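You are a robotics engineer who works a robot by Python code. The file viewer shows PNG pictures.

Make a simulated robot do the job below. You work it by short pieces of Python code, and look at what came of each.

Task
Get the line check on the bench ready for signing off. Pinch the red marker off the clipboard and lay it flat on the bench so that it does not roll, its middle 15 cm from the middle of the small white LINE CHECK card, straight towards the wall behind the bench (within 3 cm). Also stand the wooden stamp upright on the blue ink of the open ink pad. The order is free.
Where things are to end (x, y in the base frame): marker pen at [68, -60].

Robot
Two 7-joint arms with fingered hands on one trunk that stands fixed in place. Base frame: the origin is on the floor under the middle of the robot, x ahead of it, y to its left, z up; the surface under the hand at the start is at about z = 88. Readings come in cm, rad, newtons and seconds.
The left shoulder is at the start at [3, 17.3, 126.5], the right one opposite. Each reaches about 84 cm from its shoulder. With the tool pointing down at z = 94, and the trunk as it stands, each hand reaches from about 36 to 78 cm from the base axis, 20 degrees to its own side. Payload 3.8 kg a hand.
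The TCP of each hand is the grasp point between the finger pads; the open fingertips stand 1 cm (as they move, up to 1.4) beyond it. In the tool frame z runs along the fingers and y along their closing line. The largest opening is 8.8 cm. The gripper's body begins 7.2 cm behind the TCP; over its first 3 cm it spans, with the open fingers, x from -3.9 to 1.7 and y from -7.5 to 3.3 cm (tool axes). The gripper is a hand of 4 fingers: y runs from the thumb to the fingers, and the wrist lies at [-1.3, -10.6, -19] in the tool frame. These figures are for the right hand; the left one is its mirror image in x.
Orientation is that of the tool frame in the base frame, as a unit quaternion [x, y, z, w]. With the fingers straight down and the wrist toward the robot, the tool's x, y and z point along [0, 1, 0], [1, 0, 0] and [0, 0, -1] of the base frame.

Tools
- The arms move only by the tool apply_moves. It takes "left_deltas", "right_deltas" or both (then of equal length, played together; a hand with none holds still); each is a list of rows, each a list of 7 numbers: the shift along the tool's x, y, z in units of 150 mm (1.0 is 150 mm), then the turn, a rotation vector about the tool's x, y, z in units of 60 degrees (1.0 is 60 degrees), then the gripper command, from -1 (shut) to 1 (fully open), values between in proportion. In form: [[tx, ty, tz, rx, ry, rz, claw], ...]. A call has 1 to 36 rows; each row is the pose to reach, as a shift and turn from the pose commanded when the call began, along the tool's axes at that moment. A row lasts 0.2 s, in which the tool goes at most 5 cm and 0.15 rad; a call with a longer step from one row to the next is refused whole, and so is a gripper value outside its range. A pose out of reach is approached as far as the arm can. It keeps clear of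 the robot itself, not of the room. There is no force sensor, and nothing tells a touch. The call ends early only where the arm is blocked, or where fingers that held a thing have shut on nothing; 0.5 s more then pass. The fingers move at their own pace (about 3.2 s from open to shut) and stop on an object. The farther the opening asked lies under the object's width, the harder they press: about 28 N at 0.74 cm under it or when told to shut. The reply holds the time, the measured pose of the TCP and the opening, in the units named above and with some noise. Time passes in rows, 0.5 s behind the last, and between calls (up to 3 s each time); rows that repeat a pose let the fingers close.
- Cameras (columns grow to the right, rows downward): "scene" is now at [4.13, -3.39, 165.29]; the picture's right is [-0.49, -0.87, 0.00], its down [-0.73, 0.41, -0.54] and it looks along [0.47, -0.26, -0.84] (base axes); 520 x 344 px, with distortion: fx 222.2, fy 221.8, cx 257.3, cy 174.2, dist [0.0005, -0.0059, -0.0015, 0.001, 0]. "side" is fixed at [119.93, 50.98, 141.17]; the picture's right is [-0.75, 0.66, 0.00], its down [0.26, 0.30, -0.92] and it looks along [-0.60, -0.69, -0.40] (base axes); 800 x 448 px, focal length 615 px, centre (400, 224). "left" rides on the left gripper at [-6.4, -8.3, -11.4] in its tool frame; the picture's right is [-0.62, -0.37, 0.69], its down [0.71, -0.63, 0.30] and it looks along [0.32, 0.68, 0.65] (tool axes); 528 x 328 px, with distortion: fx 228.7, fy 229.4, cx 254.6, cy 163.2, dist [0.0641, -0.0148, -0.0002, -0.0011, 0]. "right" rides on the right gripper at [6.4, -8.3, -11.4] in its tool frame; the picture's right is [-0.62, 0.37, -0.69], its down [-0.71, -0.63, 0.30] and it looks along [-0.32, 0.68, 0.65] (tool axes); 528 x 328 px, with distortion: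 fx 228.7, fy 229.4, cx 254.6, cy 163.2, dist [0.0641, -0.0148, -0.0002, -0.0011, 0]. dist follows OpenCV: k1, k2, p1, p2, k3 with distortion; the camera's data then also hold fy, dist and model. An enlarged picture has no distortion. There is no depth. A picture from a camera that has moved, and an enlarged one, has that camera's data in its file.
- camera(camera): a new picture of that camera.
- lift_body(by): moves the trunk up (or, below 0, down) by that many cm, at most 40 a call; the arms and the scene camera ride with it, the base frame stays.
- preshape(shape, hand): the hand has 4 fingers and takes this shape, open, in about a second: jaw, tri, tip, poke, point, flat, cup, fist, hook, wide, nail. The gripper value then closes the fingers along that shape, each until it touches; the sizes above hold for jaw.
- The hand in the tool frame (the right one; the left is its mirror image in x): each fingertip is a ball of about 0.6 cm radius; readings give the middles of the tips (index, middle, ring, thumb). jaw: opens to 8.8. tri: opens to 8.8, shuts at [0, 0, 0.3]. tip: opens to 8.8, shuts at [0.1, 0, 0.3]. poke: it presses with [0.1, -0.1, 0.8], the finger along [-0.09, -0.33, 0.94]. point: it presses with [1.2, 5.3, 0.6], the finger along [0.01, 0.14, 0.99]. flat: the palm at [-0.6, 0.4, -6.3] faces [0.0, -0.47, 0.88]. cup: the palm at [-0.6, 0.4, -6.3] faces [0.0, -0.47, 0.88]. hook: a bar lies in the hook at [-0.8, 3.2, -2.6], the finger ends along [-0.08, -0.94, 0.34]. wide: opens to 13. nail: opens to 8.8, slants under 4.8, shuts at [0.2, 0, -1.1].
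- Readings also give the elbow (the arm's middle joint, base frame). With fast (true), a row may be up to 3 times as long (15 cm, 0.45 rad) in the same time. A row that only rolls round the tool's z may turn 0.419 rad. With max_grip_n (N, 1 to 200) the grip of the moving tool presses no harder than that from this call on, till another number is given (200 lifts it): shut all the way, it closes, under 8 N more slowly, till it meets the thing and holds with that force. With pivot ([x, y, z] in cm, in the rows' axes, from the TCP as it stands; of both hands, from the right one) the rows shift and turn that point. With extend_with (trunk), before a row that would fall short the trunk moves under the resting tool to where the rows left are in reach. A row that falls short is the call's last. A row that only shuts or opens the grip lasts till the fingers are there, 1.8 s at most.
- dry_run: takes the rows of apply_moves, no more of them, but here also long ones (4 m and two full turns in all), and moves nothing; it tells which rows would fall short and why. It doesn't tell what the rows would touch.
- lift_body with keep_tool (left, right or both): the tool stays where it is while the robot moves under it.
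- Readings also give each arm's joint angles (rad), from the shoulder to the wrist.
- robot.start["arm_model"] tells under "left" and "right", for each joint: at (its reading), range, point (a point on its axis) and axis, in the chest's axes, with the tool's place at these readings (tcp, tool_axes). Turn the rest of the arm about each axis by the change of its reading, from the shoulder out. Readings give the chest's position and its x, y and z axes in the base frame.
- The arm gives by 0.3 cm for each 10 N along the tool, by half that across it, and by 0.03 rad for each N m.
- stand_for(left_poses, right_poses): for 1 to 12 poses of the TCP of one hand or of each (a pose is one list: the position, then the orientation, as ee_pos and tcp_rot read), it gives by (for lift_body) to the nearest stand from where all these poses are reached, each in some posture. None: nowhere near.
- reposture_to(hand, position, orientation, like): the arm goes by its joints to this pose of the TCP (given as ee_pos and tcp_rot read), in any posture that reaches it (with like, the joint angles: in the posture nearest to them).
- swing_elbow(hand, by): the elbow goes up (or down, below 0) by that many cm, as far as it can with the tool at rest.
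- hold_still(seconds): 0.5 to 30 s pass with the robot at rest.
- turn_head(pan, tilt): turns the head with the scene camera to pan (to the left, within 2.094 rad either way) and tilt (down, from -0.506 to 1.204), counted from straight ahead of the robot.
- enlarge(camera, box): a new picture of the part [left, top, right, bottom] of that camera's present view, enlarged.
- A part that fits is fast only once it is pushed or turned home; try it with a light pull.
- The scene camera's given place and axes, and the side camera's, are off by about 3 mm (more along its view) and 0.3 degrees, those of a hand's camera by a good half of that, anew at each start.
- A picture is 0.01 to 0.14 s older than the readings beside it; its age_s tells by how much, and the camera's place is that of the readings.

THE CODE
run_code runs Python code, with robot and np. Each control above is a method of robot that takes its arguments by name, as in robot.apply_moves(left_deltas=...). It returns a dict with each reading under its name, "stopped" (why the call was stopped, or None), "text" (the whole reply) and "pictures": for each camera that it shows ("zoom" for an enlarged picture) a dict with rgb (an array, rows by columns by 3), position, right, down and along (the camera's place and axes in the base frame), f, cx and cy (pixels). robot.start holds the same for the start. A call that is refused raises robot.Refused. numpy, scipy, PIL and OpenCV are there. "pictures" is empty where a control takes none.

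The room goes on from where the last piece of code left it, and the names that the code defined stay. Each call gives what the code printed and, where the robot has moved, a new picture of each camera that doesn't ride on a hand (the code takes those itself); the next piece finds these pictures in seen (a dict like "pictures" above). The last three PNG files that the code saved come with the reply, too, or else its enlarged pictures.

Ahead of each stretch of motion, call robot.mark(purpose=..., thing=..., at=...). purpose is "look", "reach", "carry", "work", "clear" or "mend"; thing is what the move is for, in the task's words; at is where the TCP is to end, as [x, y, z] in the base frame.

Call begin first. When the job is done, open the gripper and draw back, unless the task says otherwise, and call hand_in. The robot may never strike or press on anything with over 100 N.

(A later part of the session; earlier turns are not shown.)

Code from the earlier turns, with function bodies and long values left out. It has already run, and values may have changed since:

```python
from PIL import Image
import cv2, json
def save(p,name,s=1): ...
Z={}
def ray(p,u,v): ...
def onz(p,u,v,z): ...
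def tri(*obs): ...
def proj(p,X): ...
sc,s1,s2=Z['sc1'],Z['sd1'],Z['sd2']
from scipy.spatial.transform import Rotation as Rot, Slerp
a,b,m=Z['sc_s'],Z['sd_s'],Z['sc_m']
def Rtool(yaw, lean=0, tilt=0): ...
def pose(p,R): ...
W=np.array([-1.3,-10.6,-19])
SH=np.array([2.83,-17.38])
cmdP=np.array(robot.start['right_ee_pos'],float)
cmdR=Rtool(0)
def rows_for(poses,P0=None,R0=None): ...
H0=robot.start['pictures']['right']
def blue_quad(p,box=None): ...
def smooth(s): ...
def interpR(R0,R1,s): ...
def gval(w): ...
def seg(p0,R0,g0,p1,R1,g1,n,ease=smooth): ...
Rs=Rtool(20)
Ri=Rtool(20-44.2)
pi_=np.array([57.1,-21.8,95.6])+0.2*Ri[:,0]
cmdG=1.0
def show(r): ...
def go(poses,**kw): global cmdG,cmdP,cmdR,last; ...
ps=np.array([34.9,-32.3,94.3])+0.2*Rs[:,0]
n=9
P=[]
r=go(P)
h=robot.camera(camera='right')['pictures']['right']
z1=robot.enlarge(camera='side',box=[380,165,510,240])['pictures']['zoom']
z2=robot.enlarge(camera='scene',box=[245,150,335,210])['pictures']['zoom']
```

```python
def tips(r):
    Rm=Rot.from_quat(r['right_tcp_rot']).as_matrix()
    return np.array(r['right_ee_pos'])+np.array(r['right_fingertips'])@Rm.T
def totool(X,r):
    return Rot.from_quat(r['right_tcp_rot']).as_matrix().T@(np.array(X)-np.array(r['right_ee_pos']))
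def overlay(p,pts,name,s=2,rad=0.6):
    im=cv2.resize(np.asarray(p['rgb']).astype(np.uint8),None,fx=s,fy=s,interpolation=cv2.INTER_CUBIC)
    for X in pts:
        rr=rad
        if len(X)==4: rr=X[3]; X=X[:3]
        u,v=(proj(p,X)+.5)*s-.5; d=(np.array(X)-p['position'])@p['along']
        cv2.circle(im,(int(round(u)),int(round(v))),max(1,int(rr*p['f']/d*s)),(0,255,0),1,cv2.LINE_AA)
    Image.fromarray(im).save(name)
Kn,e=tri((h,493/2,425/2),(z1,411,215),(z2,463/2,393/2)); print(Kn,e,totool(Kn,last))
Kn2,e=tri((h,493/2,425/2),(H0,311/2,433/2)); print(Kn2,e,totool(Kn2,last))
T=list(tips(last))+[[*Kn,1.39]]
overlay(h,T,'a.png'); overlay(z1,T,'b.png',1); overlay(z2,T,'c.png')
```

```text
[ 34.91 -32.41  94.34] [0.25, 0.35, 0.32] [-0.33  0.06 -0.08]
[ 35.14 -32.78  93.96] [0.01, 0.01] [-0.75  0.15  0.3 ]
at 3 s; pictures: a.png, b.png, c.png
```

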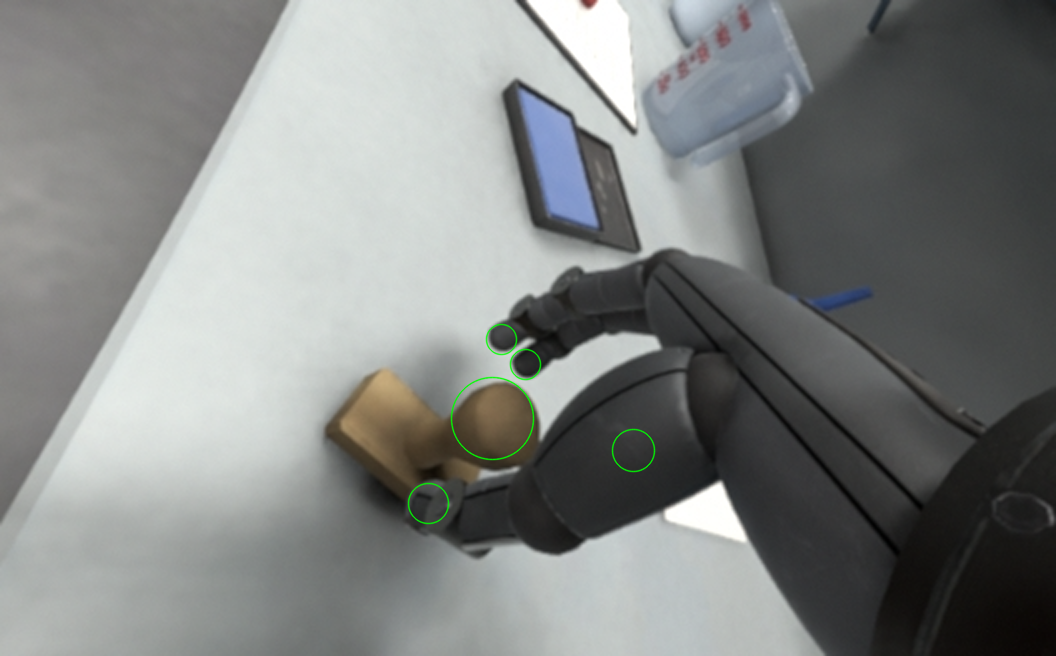

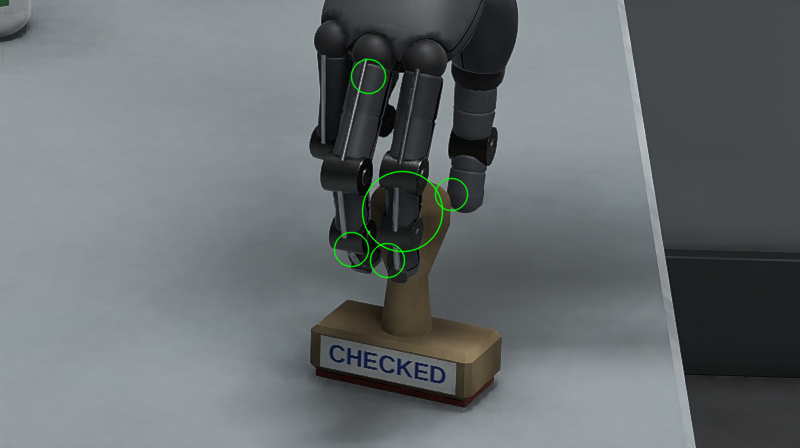

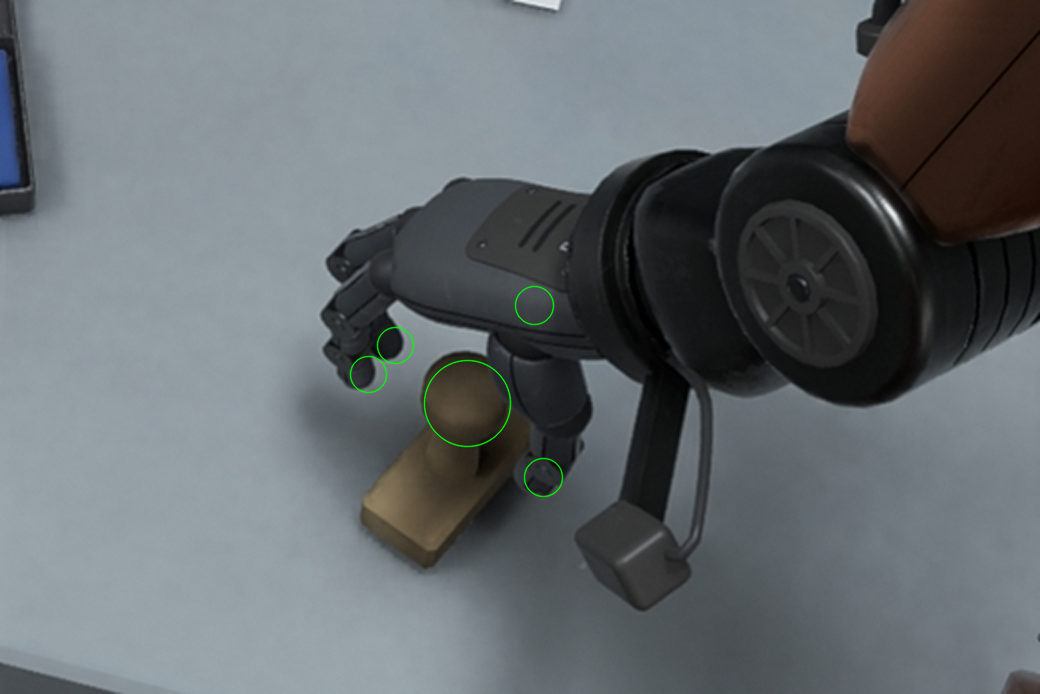

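```python
Tt=tips(last)
def rotfix(p,obs):
    # small rotation in the camera's own axes that takes seen rays to true directions
    C=np.c_[p['right'],p['down'],p['along']]; v=np.zeros(3)
    for X,(u,w) in obs:
        o,d=ray(p,u,w); t=(X-o)/np.linalg.norm(X-o); v+=np.cross(d,t)
    return C.T@v/len(obs)
def fix(p,rv):
    q=dict(p); C=np.c_[p['right'],p['down'],p['along']]@Rot.from_rotvec(rv).as_matrix()
    q['right'],q['down'],q['along']=C.T; return q
FX={'side':rotfix(z1,[(Tt[0],(401,263)),(Tt[1],(364,253)),(Tt[3],(466,195))]),
    'scene':rotfix(z2,[(Tt[0],(358/2-.25,371/2-.25)),(Tt[1],(386/2-.25,342/2-.25)),(Tt[3],(536/2-.25,476/2-.25))]),
    'right':rotfix(h,[(Tt[0],(503/2-.25,336/2-.25)),(Tt[1],(527/2-.25,362/2-.25))])}
print({k:np.degrees(v) for k,v in FX.items()})
Kn,e=tri((fix(h,FX['right']),495/2-.25,425/2-.25),(fix(z1,FX['side']),411,215),(fix(z2,FX['scene']),463/2-.25,394/2-.25)); print(Kn,e,totool(Kn,last))
scf,s1f,s2f=fix(sc,FX['scene']),fix(s1,FX['side']),fix(s2,FX['side'])
print('card', tri((scf,403,80),(s1f,67,203)), tri((scf,442,87),(s1f,93,158)), tri((scf,388,129),(s1f,251,208)))
print('clip paper', tri((scf,123,71),(s2f,26,368)), tri((scf,223,92),(s2f,132,89)), tri((scf,153,223),(s2f,707,112)), tri((scf,38,194),(s2f,743,404)))
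print('marker', tri((scf,149,110),(s2f,266,208)), tri((scf,114,168),(s2f,559,222)))
hf=fix(h,FX['right'])
print('ink', tri((scf,254,151),(s1f,398,354),(hf,571/2,117/2)), tri((scf,311,147),(s1f,354,280),(hf,599/2,228/2)), tri((scf,314,175),(s1f,448,265),(hf,551/2,214/2)), tri((scf,255,181),(s1f,501,338),(hf,517/2,87/2)))
zf1,zf2=fix(z1,FX['side']),fix(z2,FX['scene'])
for z in [87.8,88,88.2]:
    c=[onz(zf1,316,376,z), onz(zf1,465,407,z), onz(zf1,494,381,z)]; print(z,(c[0]+c[2])/2)
```

```text
{'side': array([ 0.04, -0.22, -0.01]), 'scene': array([-0.05,  0.2 , -0.  ]), 'right': array([-0.3 , -0.29,  0.01])}
[ 34.95 -32.69  94.22] [0.09, 0.06, 0.13] [-0.61  0.    0.04]
card (array([ 64.43, -51.23,  88.27]), [0.03, 0.03]) (array([ 59.14, -56.63,  88.36]), [0.08, 0.08]) (array([ 55.48, -42.25,  88.3 ]), [0.01, 0.01])
clip paper (array([93.08, -4.89, 88.3 ]), [0.1, 0.1]) (array([ 78.35, -19.73,  88.39]), [0.07, 0.07]) (array([57.27,  1.22, 88.36]), [0.02, 0.02]) (array([72.07, 16.06, 88.28]), [0.12, 0.12])
marker (array([79.84, -5.99, 89.35]), [0.05, 0.05]) (array([70.23,  3.45, 89.23]), [0.01, 0.01])
ink (array([ 61.94, -18.93,  89.33]), [0.11, 0.1, 0.07]) (array([ 57.97, -27.96,  89.23]), [0.07, 0.01, 0.07]) (array([ 52.38, -25.66,  89.29]), [0.11, 0.05, 0.14]) (array([ 56.16, -16.49,  89.24]), [0.12, 0.16, 0.09])
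87.8 [ 34.62 -32.98  87.8 ]
88 [ 34.94 -32.66  88.  ]
88.2 [ 35.26 -32.35  88.2 ]
at 3 s; pictures: none, as the robot has not moved
```

```python
ps2=cmdP-0.57*Rs[:,0]+[0,0,0.1]
robot.mark(purpose='reach',thing='wooden stamp',at=[float(v) for v in ps2])
P=seg(cmdP,Rs,cmdG,ps2,Rs,gval(4.0),3)+[(ps2,Rs,-1)]
r=go(P,max_grip_n=10)
h=robot.camera(camera='right')['pictures']['right']; save(h,'a.png',2)
z1=robot.enlarge(camera='side',box=[380,165,510,240])['pictures']['zoom']; save(z1,'b.png')
z2=robot.enlarge(camera='scene',box=[245,150,335,210])['pictures']['zoom']; save(z2,'c.png',2)
```

```text
stopped None
t 5.7
right_ee_pos [35.0, -32.64, 94.3]
right_tcp_rot [0.575, 0.818, -0.001, 0.001]
right_grip_width 2.29
right_fingertips [[0.73, 1.71, 0.33], [-0.78, 1.84, 0.3], [-2.11, -0.57, -4.99], [-0.01, -1.71, 0.27]]
right_joint angles [0.806, 0.675, 0.002, 2.264, -0.902, -0.463, -0.321]
right_elbow [18.53, -40.95, 142.67]
chest position [-0.14, -0.05, 126.47]
err [-0.03  0.01 -0.1 ] [-0.16 -0.03 -0.21]
at 6 s; pictures: scene, side, a.png, b.png, c.png
```

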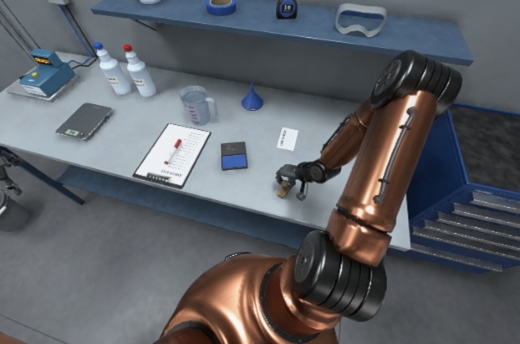

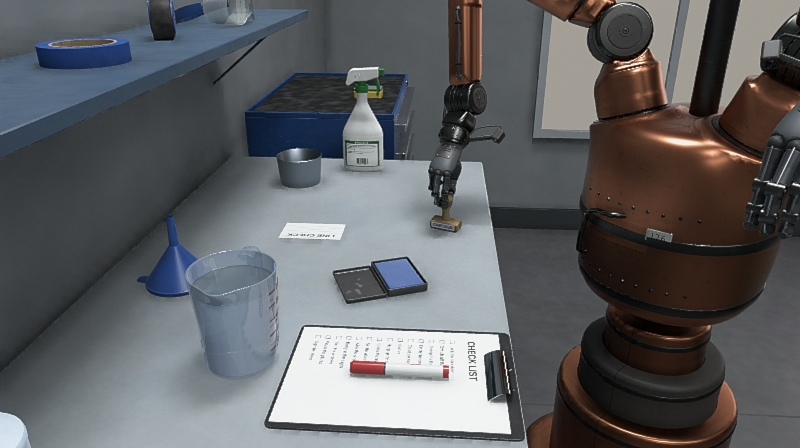

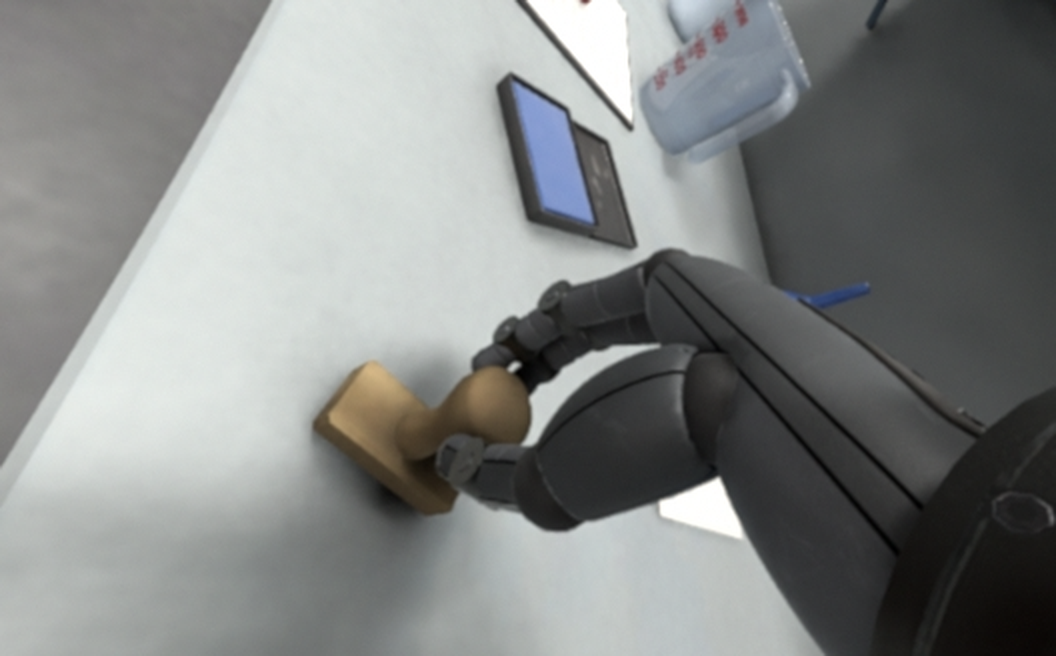

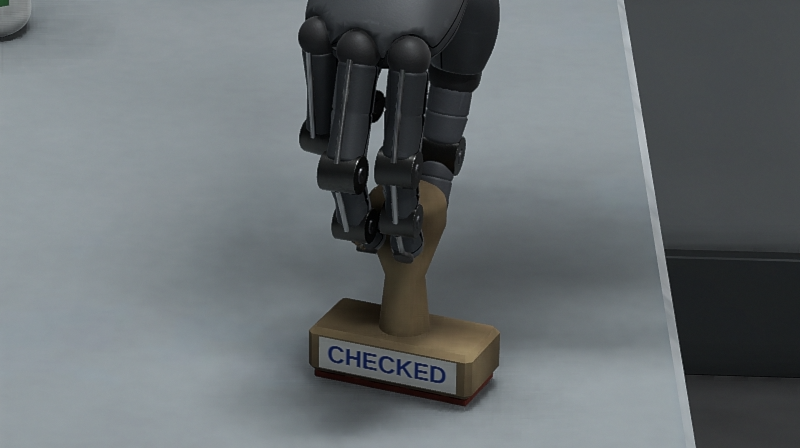

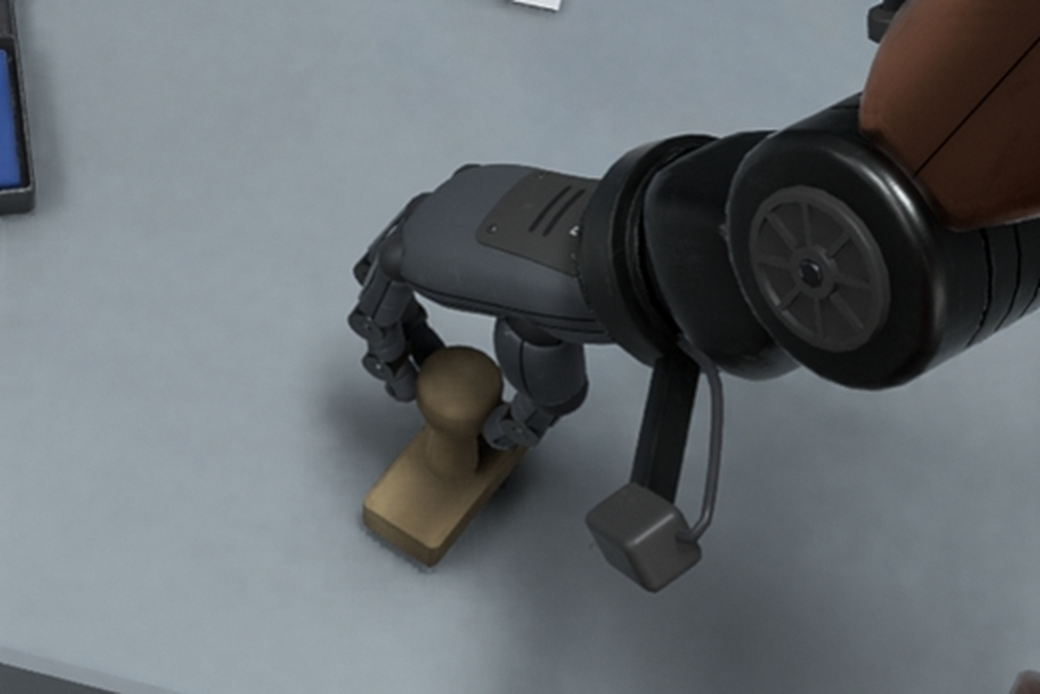

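```python
def bez(p0,c0,c1,p1,s):
    p0,c0,c1,p1=[np.array(v,float) for v in (p0,c0,c1,p1)]
    return (1-s)**3*p0+3*(1-s)**2*s*c0+3*(1-s)*s*s*c1+s**3*p1
Ri=Rtool(20-43.5); pink=np.array([57.05,-22.25,cmdP[2]+1.27])
robot.mark(purpose='carry',thing='wooden stamp',at=[float(v) for v in pink])
p1=pink+[0,0,1.2]; n=14; P=[]
for i in range(1,n+1):
    s=smooth(i/n)
    P.append((bez(cmdP,cmdP+[0,0,7],p1+[0,0,5],p1,s),interpR(cmdR,Ri,s),-1))
print(max(np.linalg.norm(P[i+1][0]-P[i][0]) for i in range(n-1)))
r=go(P)
h=robot.camera(camera='right')['pictures']['right']; save(h,'a.png',2)
z1=robot.enlarge(camera='side',box=[325,220,475,305])['pictures']['zoom']; save(z1,'b.png')
z2=robot.enlarge(camera='scene',box=[190,125,280,185])['pictures']['zoom']; save(z2,'c.png',2)
```

```text
3.8539731889222706
stopped stopped in row 9 (right hand): the held thing left the tool; the commanded pose is now the measured one
t 8.0
right_ee_pos [51.76, -24.77, 99.74]
right_tcp_rot [0.766, 0.643, 0.001, 0.001]
right_grip_width 0.02
right_fingertips [[0.65, 0.73, 0.38], [-0.77, 0.67, 0.32], [-2.11, -0.54, -4.66], [0.0, -0.52, 0.29]]
right_joint angles [-0.017, 0.777, -0.309, 2.0, 0.258, -0.344, -0.346]
right_elbow [28.16, -24.99, 145.63]
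chest position [-0.17, -0.08, 126.47]
err [-5.29 -2.52  2.87] [-0.03 -0.16 13.52]
at 8 s; pictures: scene, side, a.png, b.png, c.png
```

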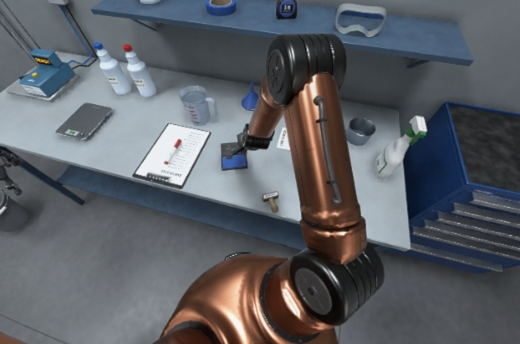

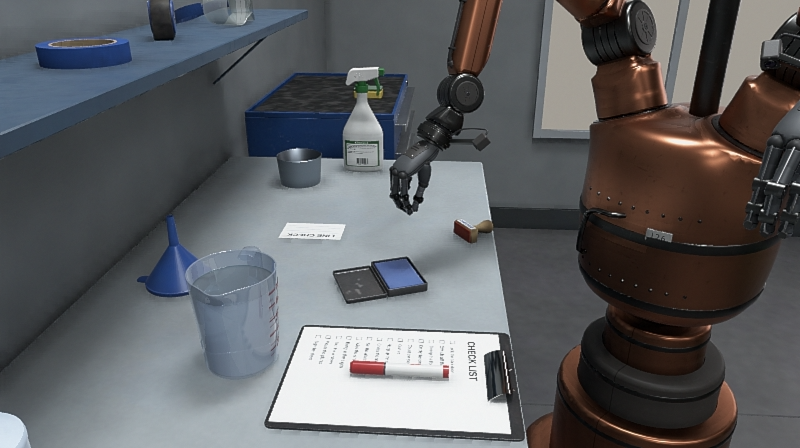

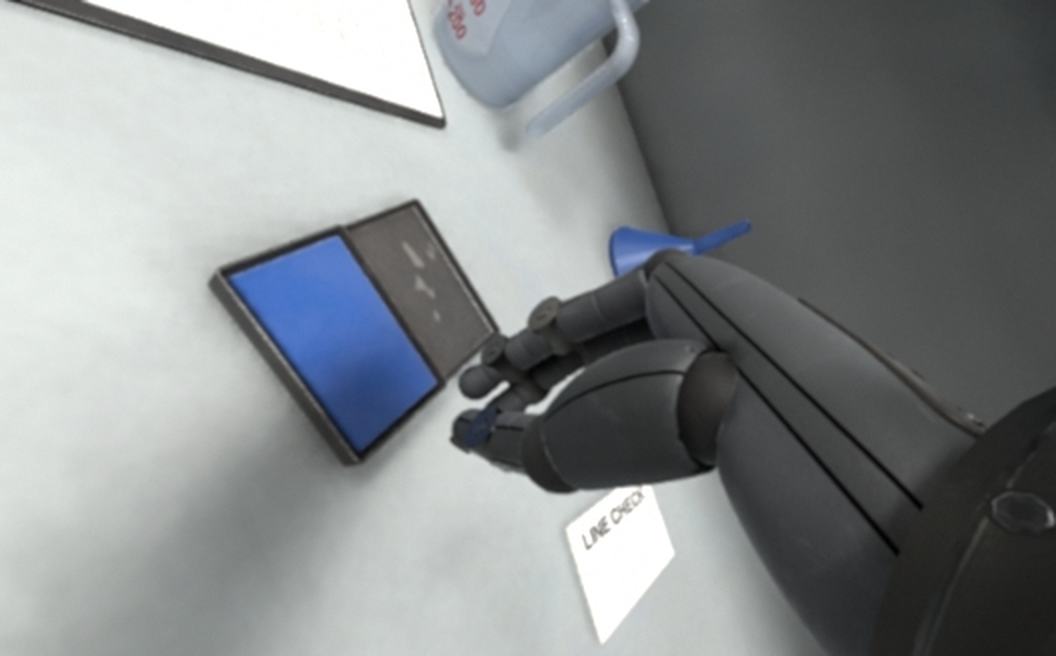

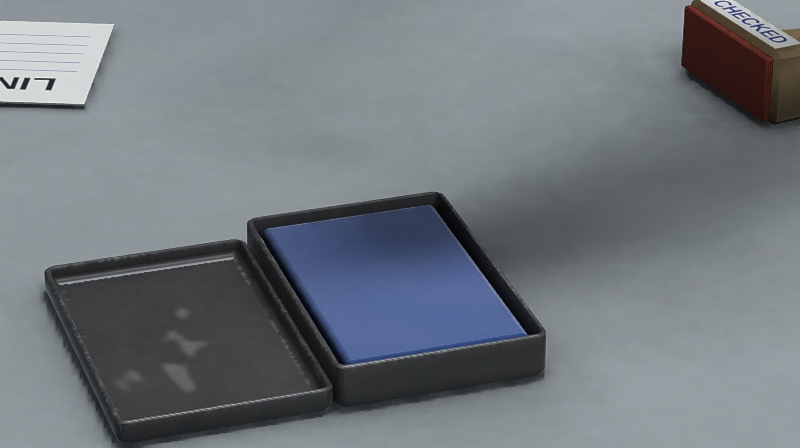

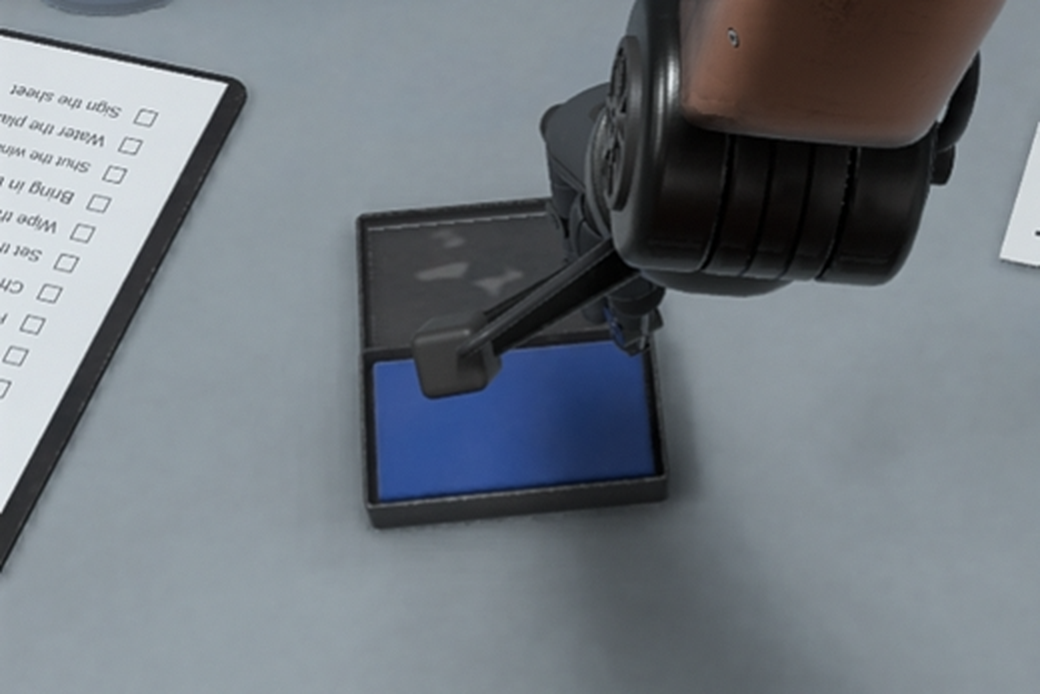

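```python
cmdP=np.array(last['right_ee_pos'],float); cmdR=Rot.from_quat(last['right_tcp_rot']).as_matrix(); cmdG=-1
print(last['text'])
z1=fix(robot.enlarge(camera='side',box=[415,195,535,262])['pictures']['zoom'],FX['side']); save(z1,'b.png',1.5)
z2=fix(robot.enlarge(camera='scene',box=[240,180,303,222])['pictures']['zoom'],FX['scene']); save(z2,'c.png',2)
z3=fix(robot.enlarge(camera='side',box=[350,115,530,220])['pictures']['zoom'],FX['side']); save(z3,'a.png',1.5)
```

```text
t: 8.0
left_ee_pos: [58.41, 33.8, 119.49]
left_tcp_rot: [0.707, 0.707, 0.0, 0.0]
left_grip_width: 8.74
left_shape: jaw
left_fingertips: [[-0.51, 4.92, 0.22], [0.99, 4.96, 0.33], [2.35, 5.03, -0.03], [-0.01, -4.98, 0.08]]
left_joint angles: [-0.028, 0.515, -0.428, 1.532, 0.255, 0.422, -0.586]
left_elbow: [21.65, 27.16, 150.96]
right_ee_pos: [51.76, -24.77, 99.74]
right_tcp_rot: [0.766, 0.643, 0.001, 0.001]
right_grip_width: 0.02
right_shape: tri
right_fingertips: [[0.65, 0.73, 0.38], [-0.77, 0.67, 0.32], [-2.11, -0.54, -4.66], [0.0, -0.52, 0.29]]
right_joint angles: [-0.017, 0.777, -0.309, 2.0, 0.258, -0.344, -0.346]
right_elbow: [28.16, -24.99, 145.63]
right joints allow a turn about the tool's z of: [0.524, -3.491]
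trunk travel left (down, up): [-27.2, 31.8]
chest position: [-0.17, -0.08, 126.47]
chest axes: [[1.0, 0.0, 0.0], [0.0, 1.0, 0.0003], [0.0, -0.0003, 1.0]]
head pan, tilt: [-0.508, 0.998]
stopped in row 9 (right hand): the held thing left the tool; the commanded pose is now the measured one
at 8 s; pictures: b.png, c.png, a.png
```

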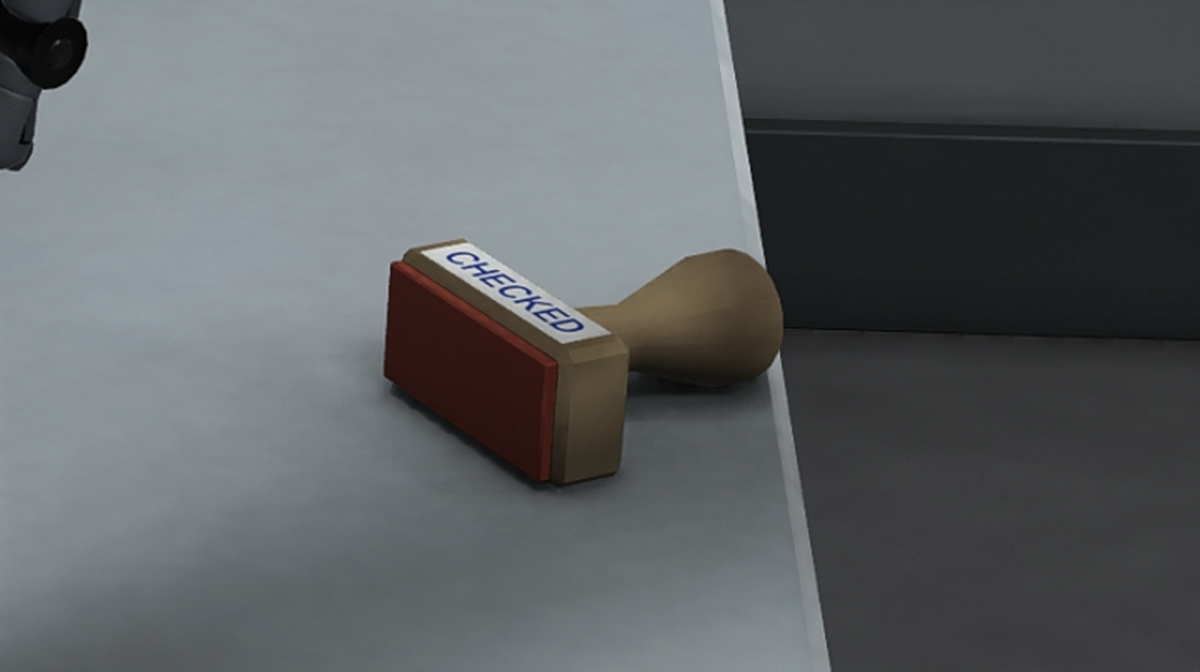

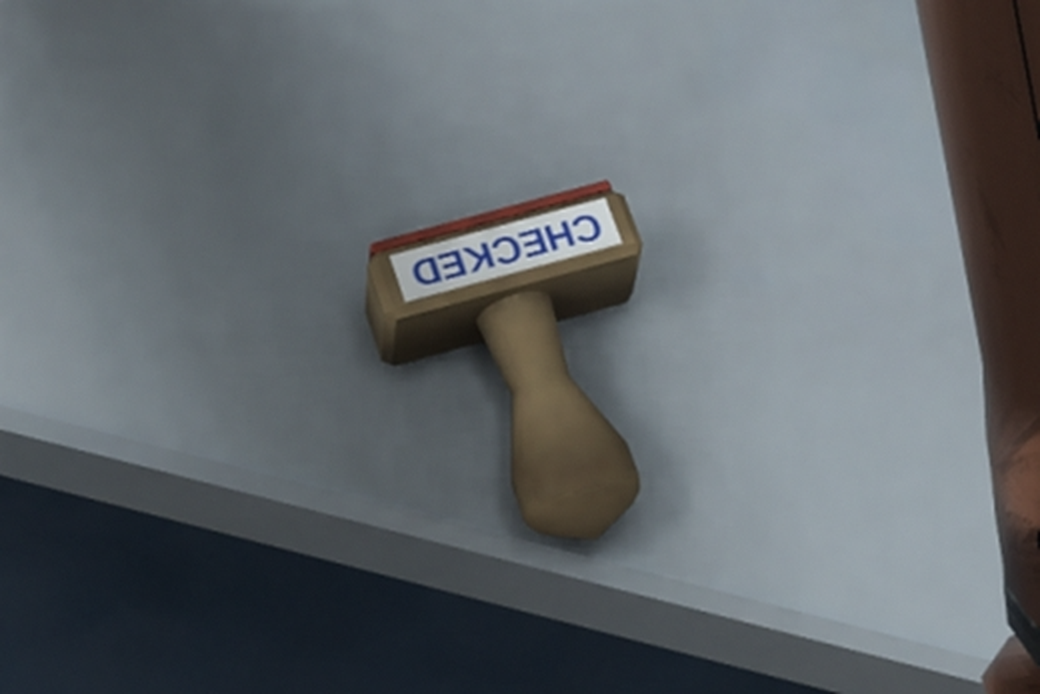

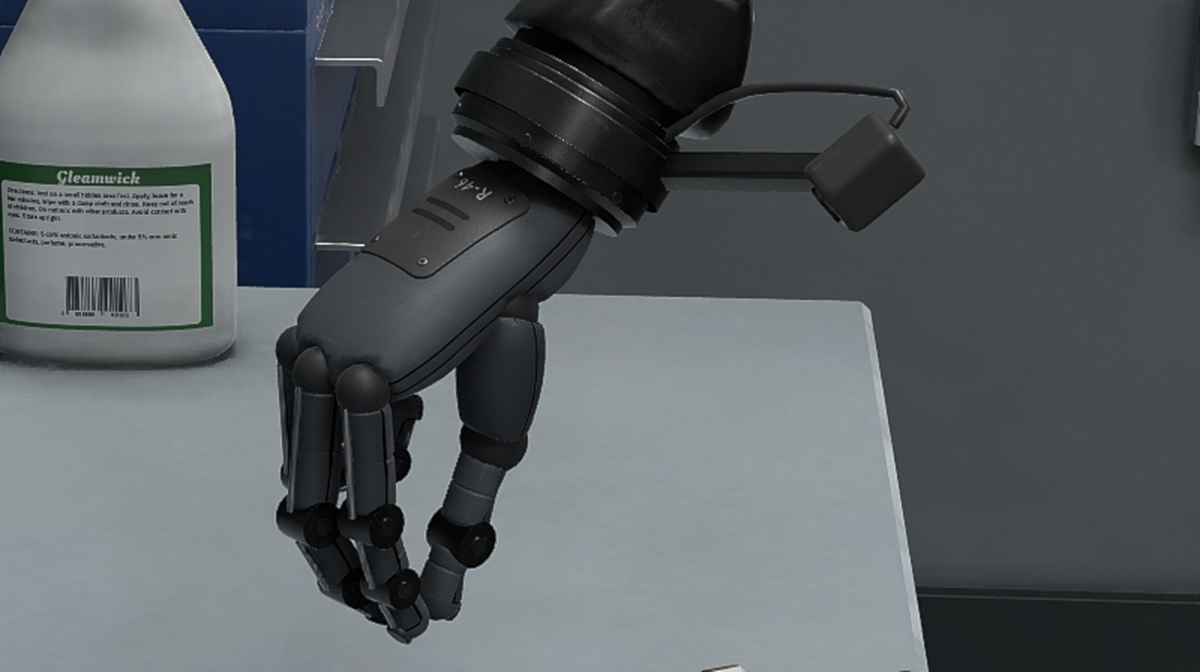

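```python
def T2(a,b): return tri((z2,a[0]/2-.25,a[1]/2-.25),(z1,b[0]/1.5-.17,b[1]/1.5-.17))
L=[T2((607,197),(420,250)),T2((622,243),(471,242)),T2((405,302),(612,334)),T2((388,254),(561,343))]
for l in L: print(l)
Rb=[T2((608,180),(391,264)),T2((371,244),(544,366))]; print(Rb)
Lc=np.mean([l[0] for l in L],0); u=(L[2][0]+L[3][0]-L[0][0]-L[1][0])+(Rb[1][0]-Rb[0][0]); u[2]=0; u/=np.linalg.norm(u)
yawS=np.degrees(np.arctan2(u[1],u[0])); hd=np.array([-u[1],u[0],0]); print(Lc,yawS,hd)
print('rubber face offset',[(r_[0]-Lc)@hd for r_ in Rb])
for nm,pt in dict(d_top_rub=(569,361),d_top_h=(628,352)).items():
    X=onz(z1,pt[0]/1.5,pt[1]/1.5,Lc[2]-0.3); print(nm,(X-Lc)@u,(X-Lc)@hd)
for nm,pt in dict(d_bot_rub=(564,481),d_bot_h=(619,471)).items():
    X=onz(z1,pt[0]/1.5,pt[1]/1.5,88.3); print(nm,(X-Lc)@u,(X-Lc)@hd)
Bc=np.array([Lc[0],Lc[1],(Lc[2]+88)/2])
def wire(p,c,axes,half,name,s,extra=[]):
    im=cv2.resize(np.asarray(p['rgb']).astype(np.uint8),None,fx=s,fy=s,interpolation=cv2.INTER_CUBIC)
    import itertools
    sg=list(itertools.product([-1,1],repeat=3))
    px={g:tuple(int(round(v)) for v in (proj(p,c+sum(g[i]*half[i]*axes[i] for i in range(3)))+.5)*s-.5) for g in sg}
    for g in sg:
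        for k in sg:
            if g<k and sum(x!=y for x,y in zip(g,k))==1: cv2.line(im,px[g],px[k],(255,255,0),1,cv2.LINE_AA)
    for X in extra:
        rr=X[3] if len(X)==4 else .6; X=np.array(X[:3])
        uu,vv=(proj(p,X)+.5)*s-.5; d=(X-p['position'])@p['along']
        cv2.circle(im,(int(round(uu)),int(round(vv))),max(1,int(rr*p['f']/d*s)),(0,255,0),1,cv2.LINE_AA)
    Image.fromarray(im).save(name)
ez=np.array([0,0,1.]); HB=[3.08,0.88,1.43]
wire(z1,Bc,[u,hd,ez],HB,'a.png',1.5,[[*(Bc+5*hd),1.39]]); wire(z2,Bc,[u,hd,ez],HB,'b.png',2,[[*(Bc+5*hd),1.39]])
Rm=Rot.from_quat(last['right_tcp_rot']).as_matrix()
cax=[Rm@np.array(v) for v in ([-0.62,0.37,-0.69],[-0.71,-0.63,0.30],[-0.32,0.68,0.65])]
wire(z3,cmdP+Rm@np.array([6.4,-8.3,-11.4])-1.5*cax[2],cax,[1.2,1.2,1.2],'c.png',1.5,list(tips(last))+[[*(cmdP+Rm@np.array([-2.8,3,-2.8])),.8]])
```

```text
(array([ 35.08, -29.43,  91.06]), [0.03, 0.03])
(array([ 33.92, -29.1 ,  91.02]), [0.03, 0.03])
(array([ 35.07, -24.06,  90.97]), [0.01, 0.01])
(array([ 36.28, -24.32,  91.04]), [0.01, 0.01])
[(array([ 35.56, -29.78,  90.77]), [0.03, 0.03]), (array([ 36.84, -24.21,  90.73]), [0.01, 0.01])]
[ 35.09 -26.73  91.02] 76.9321997874264 [-0.97  0.23  0.  ]
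rubber face offset [np.float64(-1.150719598604736), np.float64(-1.1408146750431216)]
d_top_rub 2.862762152268178 -0.5649095463506686
d_top_h 3.0502846259264333 0.7181305023426605
d_bot_rub 3.2508063814390455 -0.8126829578636806
d_bot_h 3.3776453702453417 0.42137548115227313
at 8 s; pictures: a.png, b.png, c.png
```

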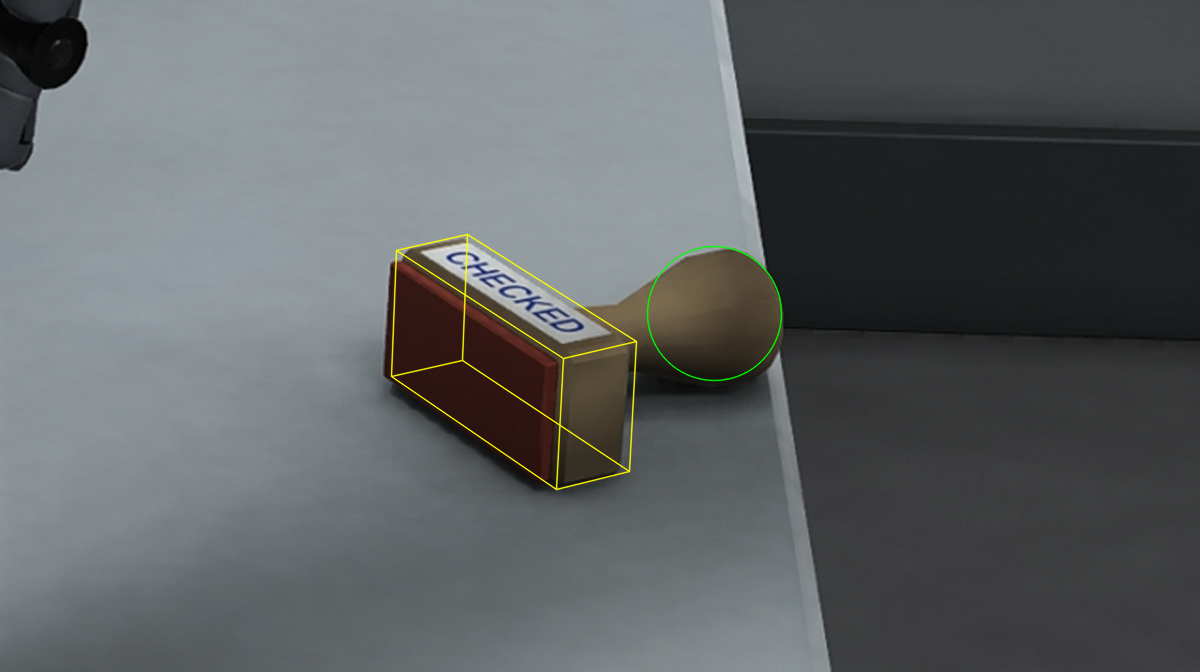

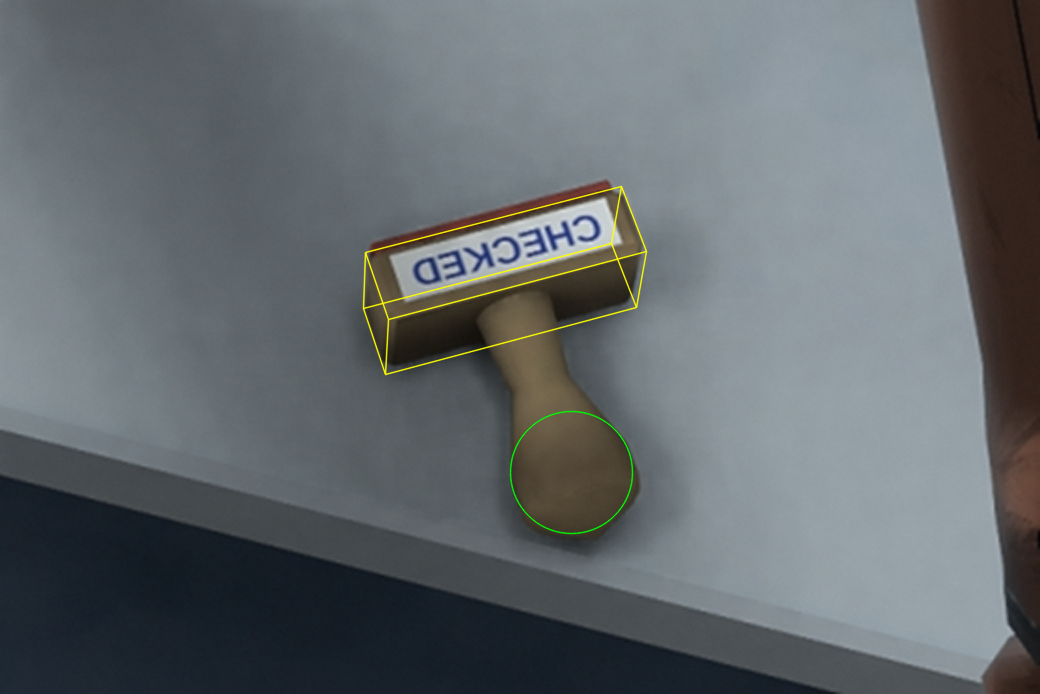

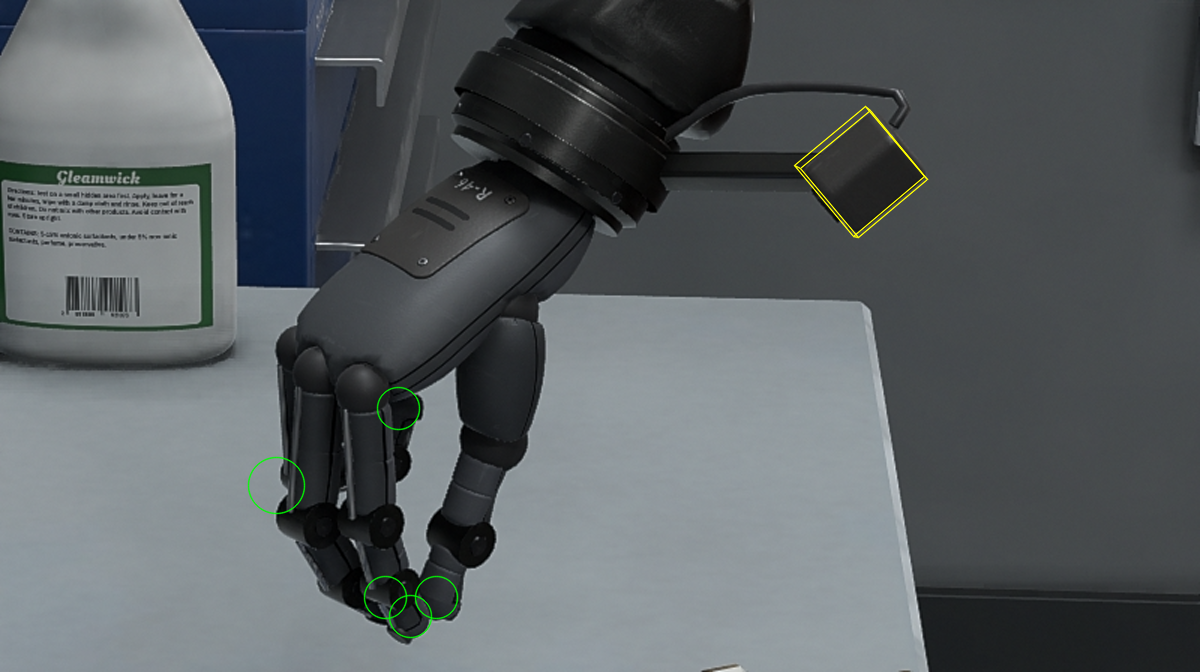

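```python
AM=robot.start['arm_model']['right']
def fk(q,chest):
    R=np.eye(3); t=np.zeros(3); pts=[]
    for i in range(7):
        ax=np.array(AM['axis'][i]); p=np.array(AM['point'][i]); pts.append(R@p+t+chest)
        Ri_=Rot.from_rotvec(ax/np.linalg.norm(ax)*(q[i]-AM['at'][i])).as_matrix()
        t=t+R@(p-Ri_@p); R=R@Ri_
    return R@np.array(AM['tcp'])+t+chest, R@np.array(AM['tool_axes']).T, pts
from scipy.optimize import least_squares
LO,HI=np.array(AM['range']).T
def ik(p,R,q0,chest):
    def f(q):
        P_,R_,_=fk(q,chest)
        return np.r_[P_-p,20*Rot.from_matrix(R_@R.T).as_rotvec(),0.3*(q-q0)]
    s=least_squares(f,np.clip(q0,LO+.02,HI-.02),bounds=(LO+.01,HI-.01)); return s.x,np.linalg.norm(s.fun[:6])
CAMAX=np.array([[-0.62,0.37,-0.69],[-0.71,-0.63,0.30],[-0.32,0.68,0.65]])
import itertools
CAMC=np.array([np.array([6.4,-8.3,-11.4])-1.5*CAMAX[2]+1.2*np.array(g)@CAMAX for g in itertools.product([-1,1],repeat=3)])
def camlow(p,R): return (p+CAMC@R.T)[:,2].min()
Bc=np.array([35.13,-26.73,89.5]); GP=np.array([0,0,0.33])
LEAN=52
Rg=Rtool(yawS,LEAN); pg=Bc-Rg@GP
print('cam low',camlow(pg,Rg),'wrist',pg+Rg@W)
way=[(pg+[0,0,5],Rg,1),(pg,Rg,1),(pg+[0,0,5],Rg,0)]
print(robot.dry_run(right_deltas=rows_for(way))['text'])
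def trace(way,q,chest,p0,R0,n=8):
    for p,R,g in way:
        for pp,RR,_ in seg(p0,R0,0,p,R,0,n,ease=lambda s:s):
            q,e=ik(pp,RR,q,chest)
        print(q,round(e,2),'elbow',fk(q,chest)[2][3]); p0,R0=p,R
    return q
ch=np.array(last['chest position']); q=trace(way,np.array(last['right_joint angles']),ch,cmdP,cmdR)
for yw in [37,47,57,-93,-113]:
    Rp=Rtool(yw,LEAN-91.5); pp=np.array([57.1,-22.26,89.27+1.15])-Rp@GP
    mid=[] if yw>0 else [(np.array([46,-24.5,97]),Rg@Rot.from_rotvec([0,0,np.pi/2]).as_matrix(),0)]
    w2=mid+[(pp+[0,0,4],Rp,0),(pp,Rp,0)]
    print(yw,'wrist',pp+Rp@W,np.linalg.norm((pp+Rp@W)[:2]-SH))
    print(robot.dry_run(right_deltas=rows_for(way+w2))['text'])
    trace(w2,q,ch,way[-1][0],Rg)
```

```text
cam low 90.17705050462047 wrist [ 18.68 -33.79 102.43]
every row is in reach
right fingertips at the last pose, as now bent (base frame): [[35.0, -26.0, 94.0], [35.8, -26.2, 95.1], [32.5, -26.7, 99.3], [35.0, -27.3, 94.6]]
[ 0.31  1.07 -0.64  2.38 -1.08 -1.49 -1.4 ] 0.0 elbow [ 30.34 -32.32 134.95]
[ 0.38  1.22 -0.59  2.25 -1.03 -1.51 -1.42] 0.0 elbow [ 31.14 -32.88 129.62]
[ 0.31  1.07 -0.64  2.38 -1.08 -1.49 -1.4 ] 0.0 elbow [ 30.34 -32.32 134.94]
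37 wrist [ 56.64 -39.26 104.51] 58.08613250799619
every row is in reach
right fingertips at the last pose, as now bent (base frame): [[57.4, -21.4, 90.9], [58.0, -22.2, 90.0], [59.5, -26.4, 93.0], [56.7, -22.6, 90.5]]
[ 0.25  1.47 -0.7   0.69 -1.84 -1.41  1.83] 0.02 elbow [ 33.6  -27.1  123.44]
[ 0.35  1.63 -0.69  0.43 -1.83 -1.41  1.91] 0.0 elbow [ 32.18 -28.06 117.79]
47 wrist [ 59.6  -39.08 104.51] 60.773630148919764
right hand would fall short: row 4, 5 (row 4: the arm is stretched; short by 0.5 cm and 0.035 rad; the last pose is in reach with the trunk moved by -10.0 cm; with extend_with the robot looks for a place from which the rows are in reach)
right fingertips at the last pose, as now bent (base frame): [[57.2, -21.4, 90.9], [58.0, -22.1, 90.0], [60.2, -25.9, 93.0], [56.8, -22.7, 90.5]]
[ 0.36  1.63 -0.74  0.24 -1.87 -1.57  1.97] 0.65 elbow [ 31.95 -28.45 117.53]
[ 0.38  1.69 -0.73  0.23 -1.88 -1.5   1.93] 1.5 elbow [ 31.3  -28.32 115.51]
57 wrist [ 62.48 -38.39 104.51] 63.242761103643225
right hand would fall short: row 4, 5 (row 4: the arm is stretched; short by 1.6 cm and 0.105 rad; no clear posture reaches the last pose from here; it does with the tool turned by [-0.279, -0.436, 0.0] rad about the base axes; with extend_with the robot looks for a place from which the rows are in reach)
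right fingertips at the last pose, as now bent (base frame): [[57.0, -21.4, 90.9], [58.0, -22.0, 90.0], [60.8, -25.4, 93.0], [56.8, -22.8, 90.5]]
[ 0.33  1.63 -0.78  0.23 -1.9  -1.63  1.88] 2.29 elbow [ 32.25 -27.88 117.83]
[ 0.35  1.69 -0.76  0.23 -1.91 -1.56  1.84] 3.09 elbow [ 31.71 -27.71 116.01]
-93 wrist [ 44.37 -10.98 104.51] 42.03478011621217
every row is in reach
right fingertips at the last pose, as now bent (base frame): [[57.7, -23.0, 90.9], [56.6, -22.9, 90.0], [52.4, -21.4, 93.0], [57.2, -21.7, 90.5]]
[ 0.73  1.3   0.19  2.21 -0.49 -1.87 -0.67] 0.0 elbow [ 27.1  -38.79 124.26]
[ 0.82  1.73  1.13  1.72  0.29 -1.81 -0.3 ] 0.0 elbow [ 26.73 -34.75 113.12]
[ 0.82  1.79  1.07  1.64  0.24 -1.74 -0.27] 0.0 elbow [ 26.31 -33.87 111.37]
-113 wrist [ 49.    -7.31 104.51] 47.25655734258422
every row is in reach
right fingertips at the last pose, as now bent (base frame): [[57.4, -23.1, 90.9], [56.4, -22.7, 90.0], [53.0, -19.9, 92.9], [57.4, -21.7, 90.5]]
[ 0.73  1.3   0.19  2.21 -0.49 -1.87 -0.67] 0.0 elbow [ 27.1  -38.79 124.26]
[ 0.74  2.05  1.47  1.48 -0.03 -2.   -0.41] 1.28 elbow [ 26.25 -27.72 106.61]
[ 0.67  1.91  1.22  1.39  0.27 -1.95 -0.14] 0.0 elbow [ 28.42 -28.41 109.92]
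at 8 s; pictures: scene, side
```

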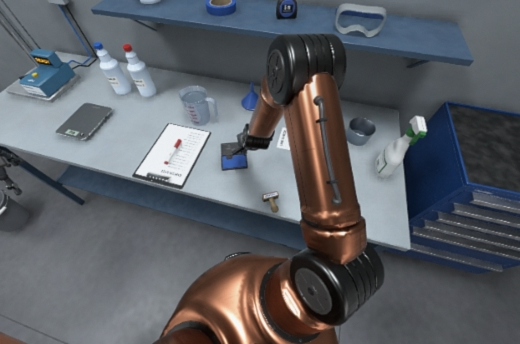

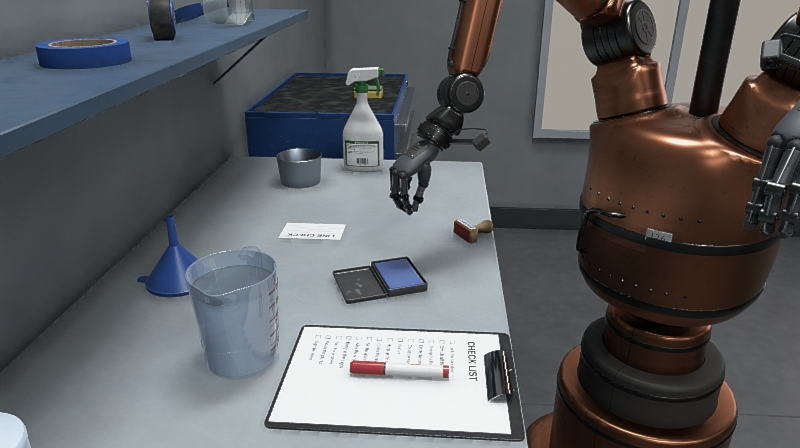

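```python
LEAN=54
Rg=Rtool(yawS,LEAN); pg=Bc-Rg@GP
def trap(s,a=0.25):
    v=1/(1-a)
    return v*s*s/(2*a) if s<a else (1-v*(1-s)**2/(2*a) if s>1-a else v*(s-a/2))
def check(P):
    Q=[(cmdP,cmdR,0)]+P
    print('max step',max(np.linalg.norm(Q[i+1][0]-Q[i][0]) for i in range(len(P))),'max turn',max(Rot.from_matrix(Q[i][1].T@Q[i+1][1]).magnitude() for i in range(len(P))),'cam low',min(camlow(p,R) for p,R,g in P))
    t=robot.dry_run(right_deltas=rows_for(P))['text']; print(t); return t.startswith('every row')
p1=pg+[0,0,1.0]; n=21; P=[]
for i in range(1,n+1):
    s=trap(i/n); sr=trap(min(1,i/17),0.22)
    P.append((bez(cmdP,cmdP+[-7,-1,0.5],p1+[0,0,11],p1,s),interpR(cmdR,Rg,sr),min(1,-1+2*i/14)))
if check(P):
    robot.mark(purpose='mend',thing='wooden stamp',at=[float(v) for v in pg])
    r=go(P)
    h=fix(robot.enlarge(camera='right',box=[130,120,390,320])['pictures']['zoom'],FX['right'])
    z1=fix(robot.enlarge(camera='side',box=[415,180,555,262])['pictures']['zoom'],FX['side'])
    z2=fix(robot.enlarge(camera='scene',box=[240,175,315,225])['pictures']['zoom'],FX['scene'])
    for p,nm,s in [(h,'a.png',2),(z1,'b.png',1.5),(z2,'c.png',2)]: wire(p,Bc,[u,hd,ez],HB,nm,s,list(tips(last)))
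```

```text
max step 1.4664294314534028 max turn 0.1307543233265254 cam low 90.68769011703279
every row is in reach
right fingertips at the last pose, as now bent (base frame): [[35.0, -26.0, 90.0], [35.8, -26.2, 91.1], [32.4, -26.7, 95.2], [35.0, -27.3, 90.6]]
stopped None
t 12.7
right_ee_pos [34.83, -26.57, 90.73]
right_tcp_rot [0.102, 0.886, -0.053, 0.448]
right_grip_width 8.55
right_fingertips [[0.88, 4.9, 0.19], [-0.69, 4.9, 0.38], [-2.11, -0.54, -4.66], [-0.01, -5.02, 0.08]]
right_joint angles [0.415, 1.189, -0.564, 2.281, -1.054, -1.508, -1.48]
right_elbow [30.62, -34.04, 130.09]
chest position [-0.14, -0.04, 126.47]
err [-0.04  0.1   0.04] [-0.06  0.36 -0.14]
at 13 s; pictures: scene, side, a.png, b.png, c.png
```

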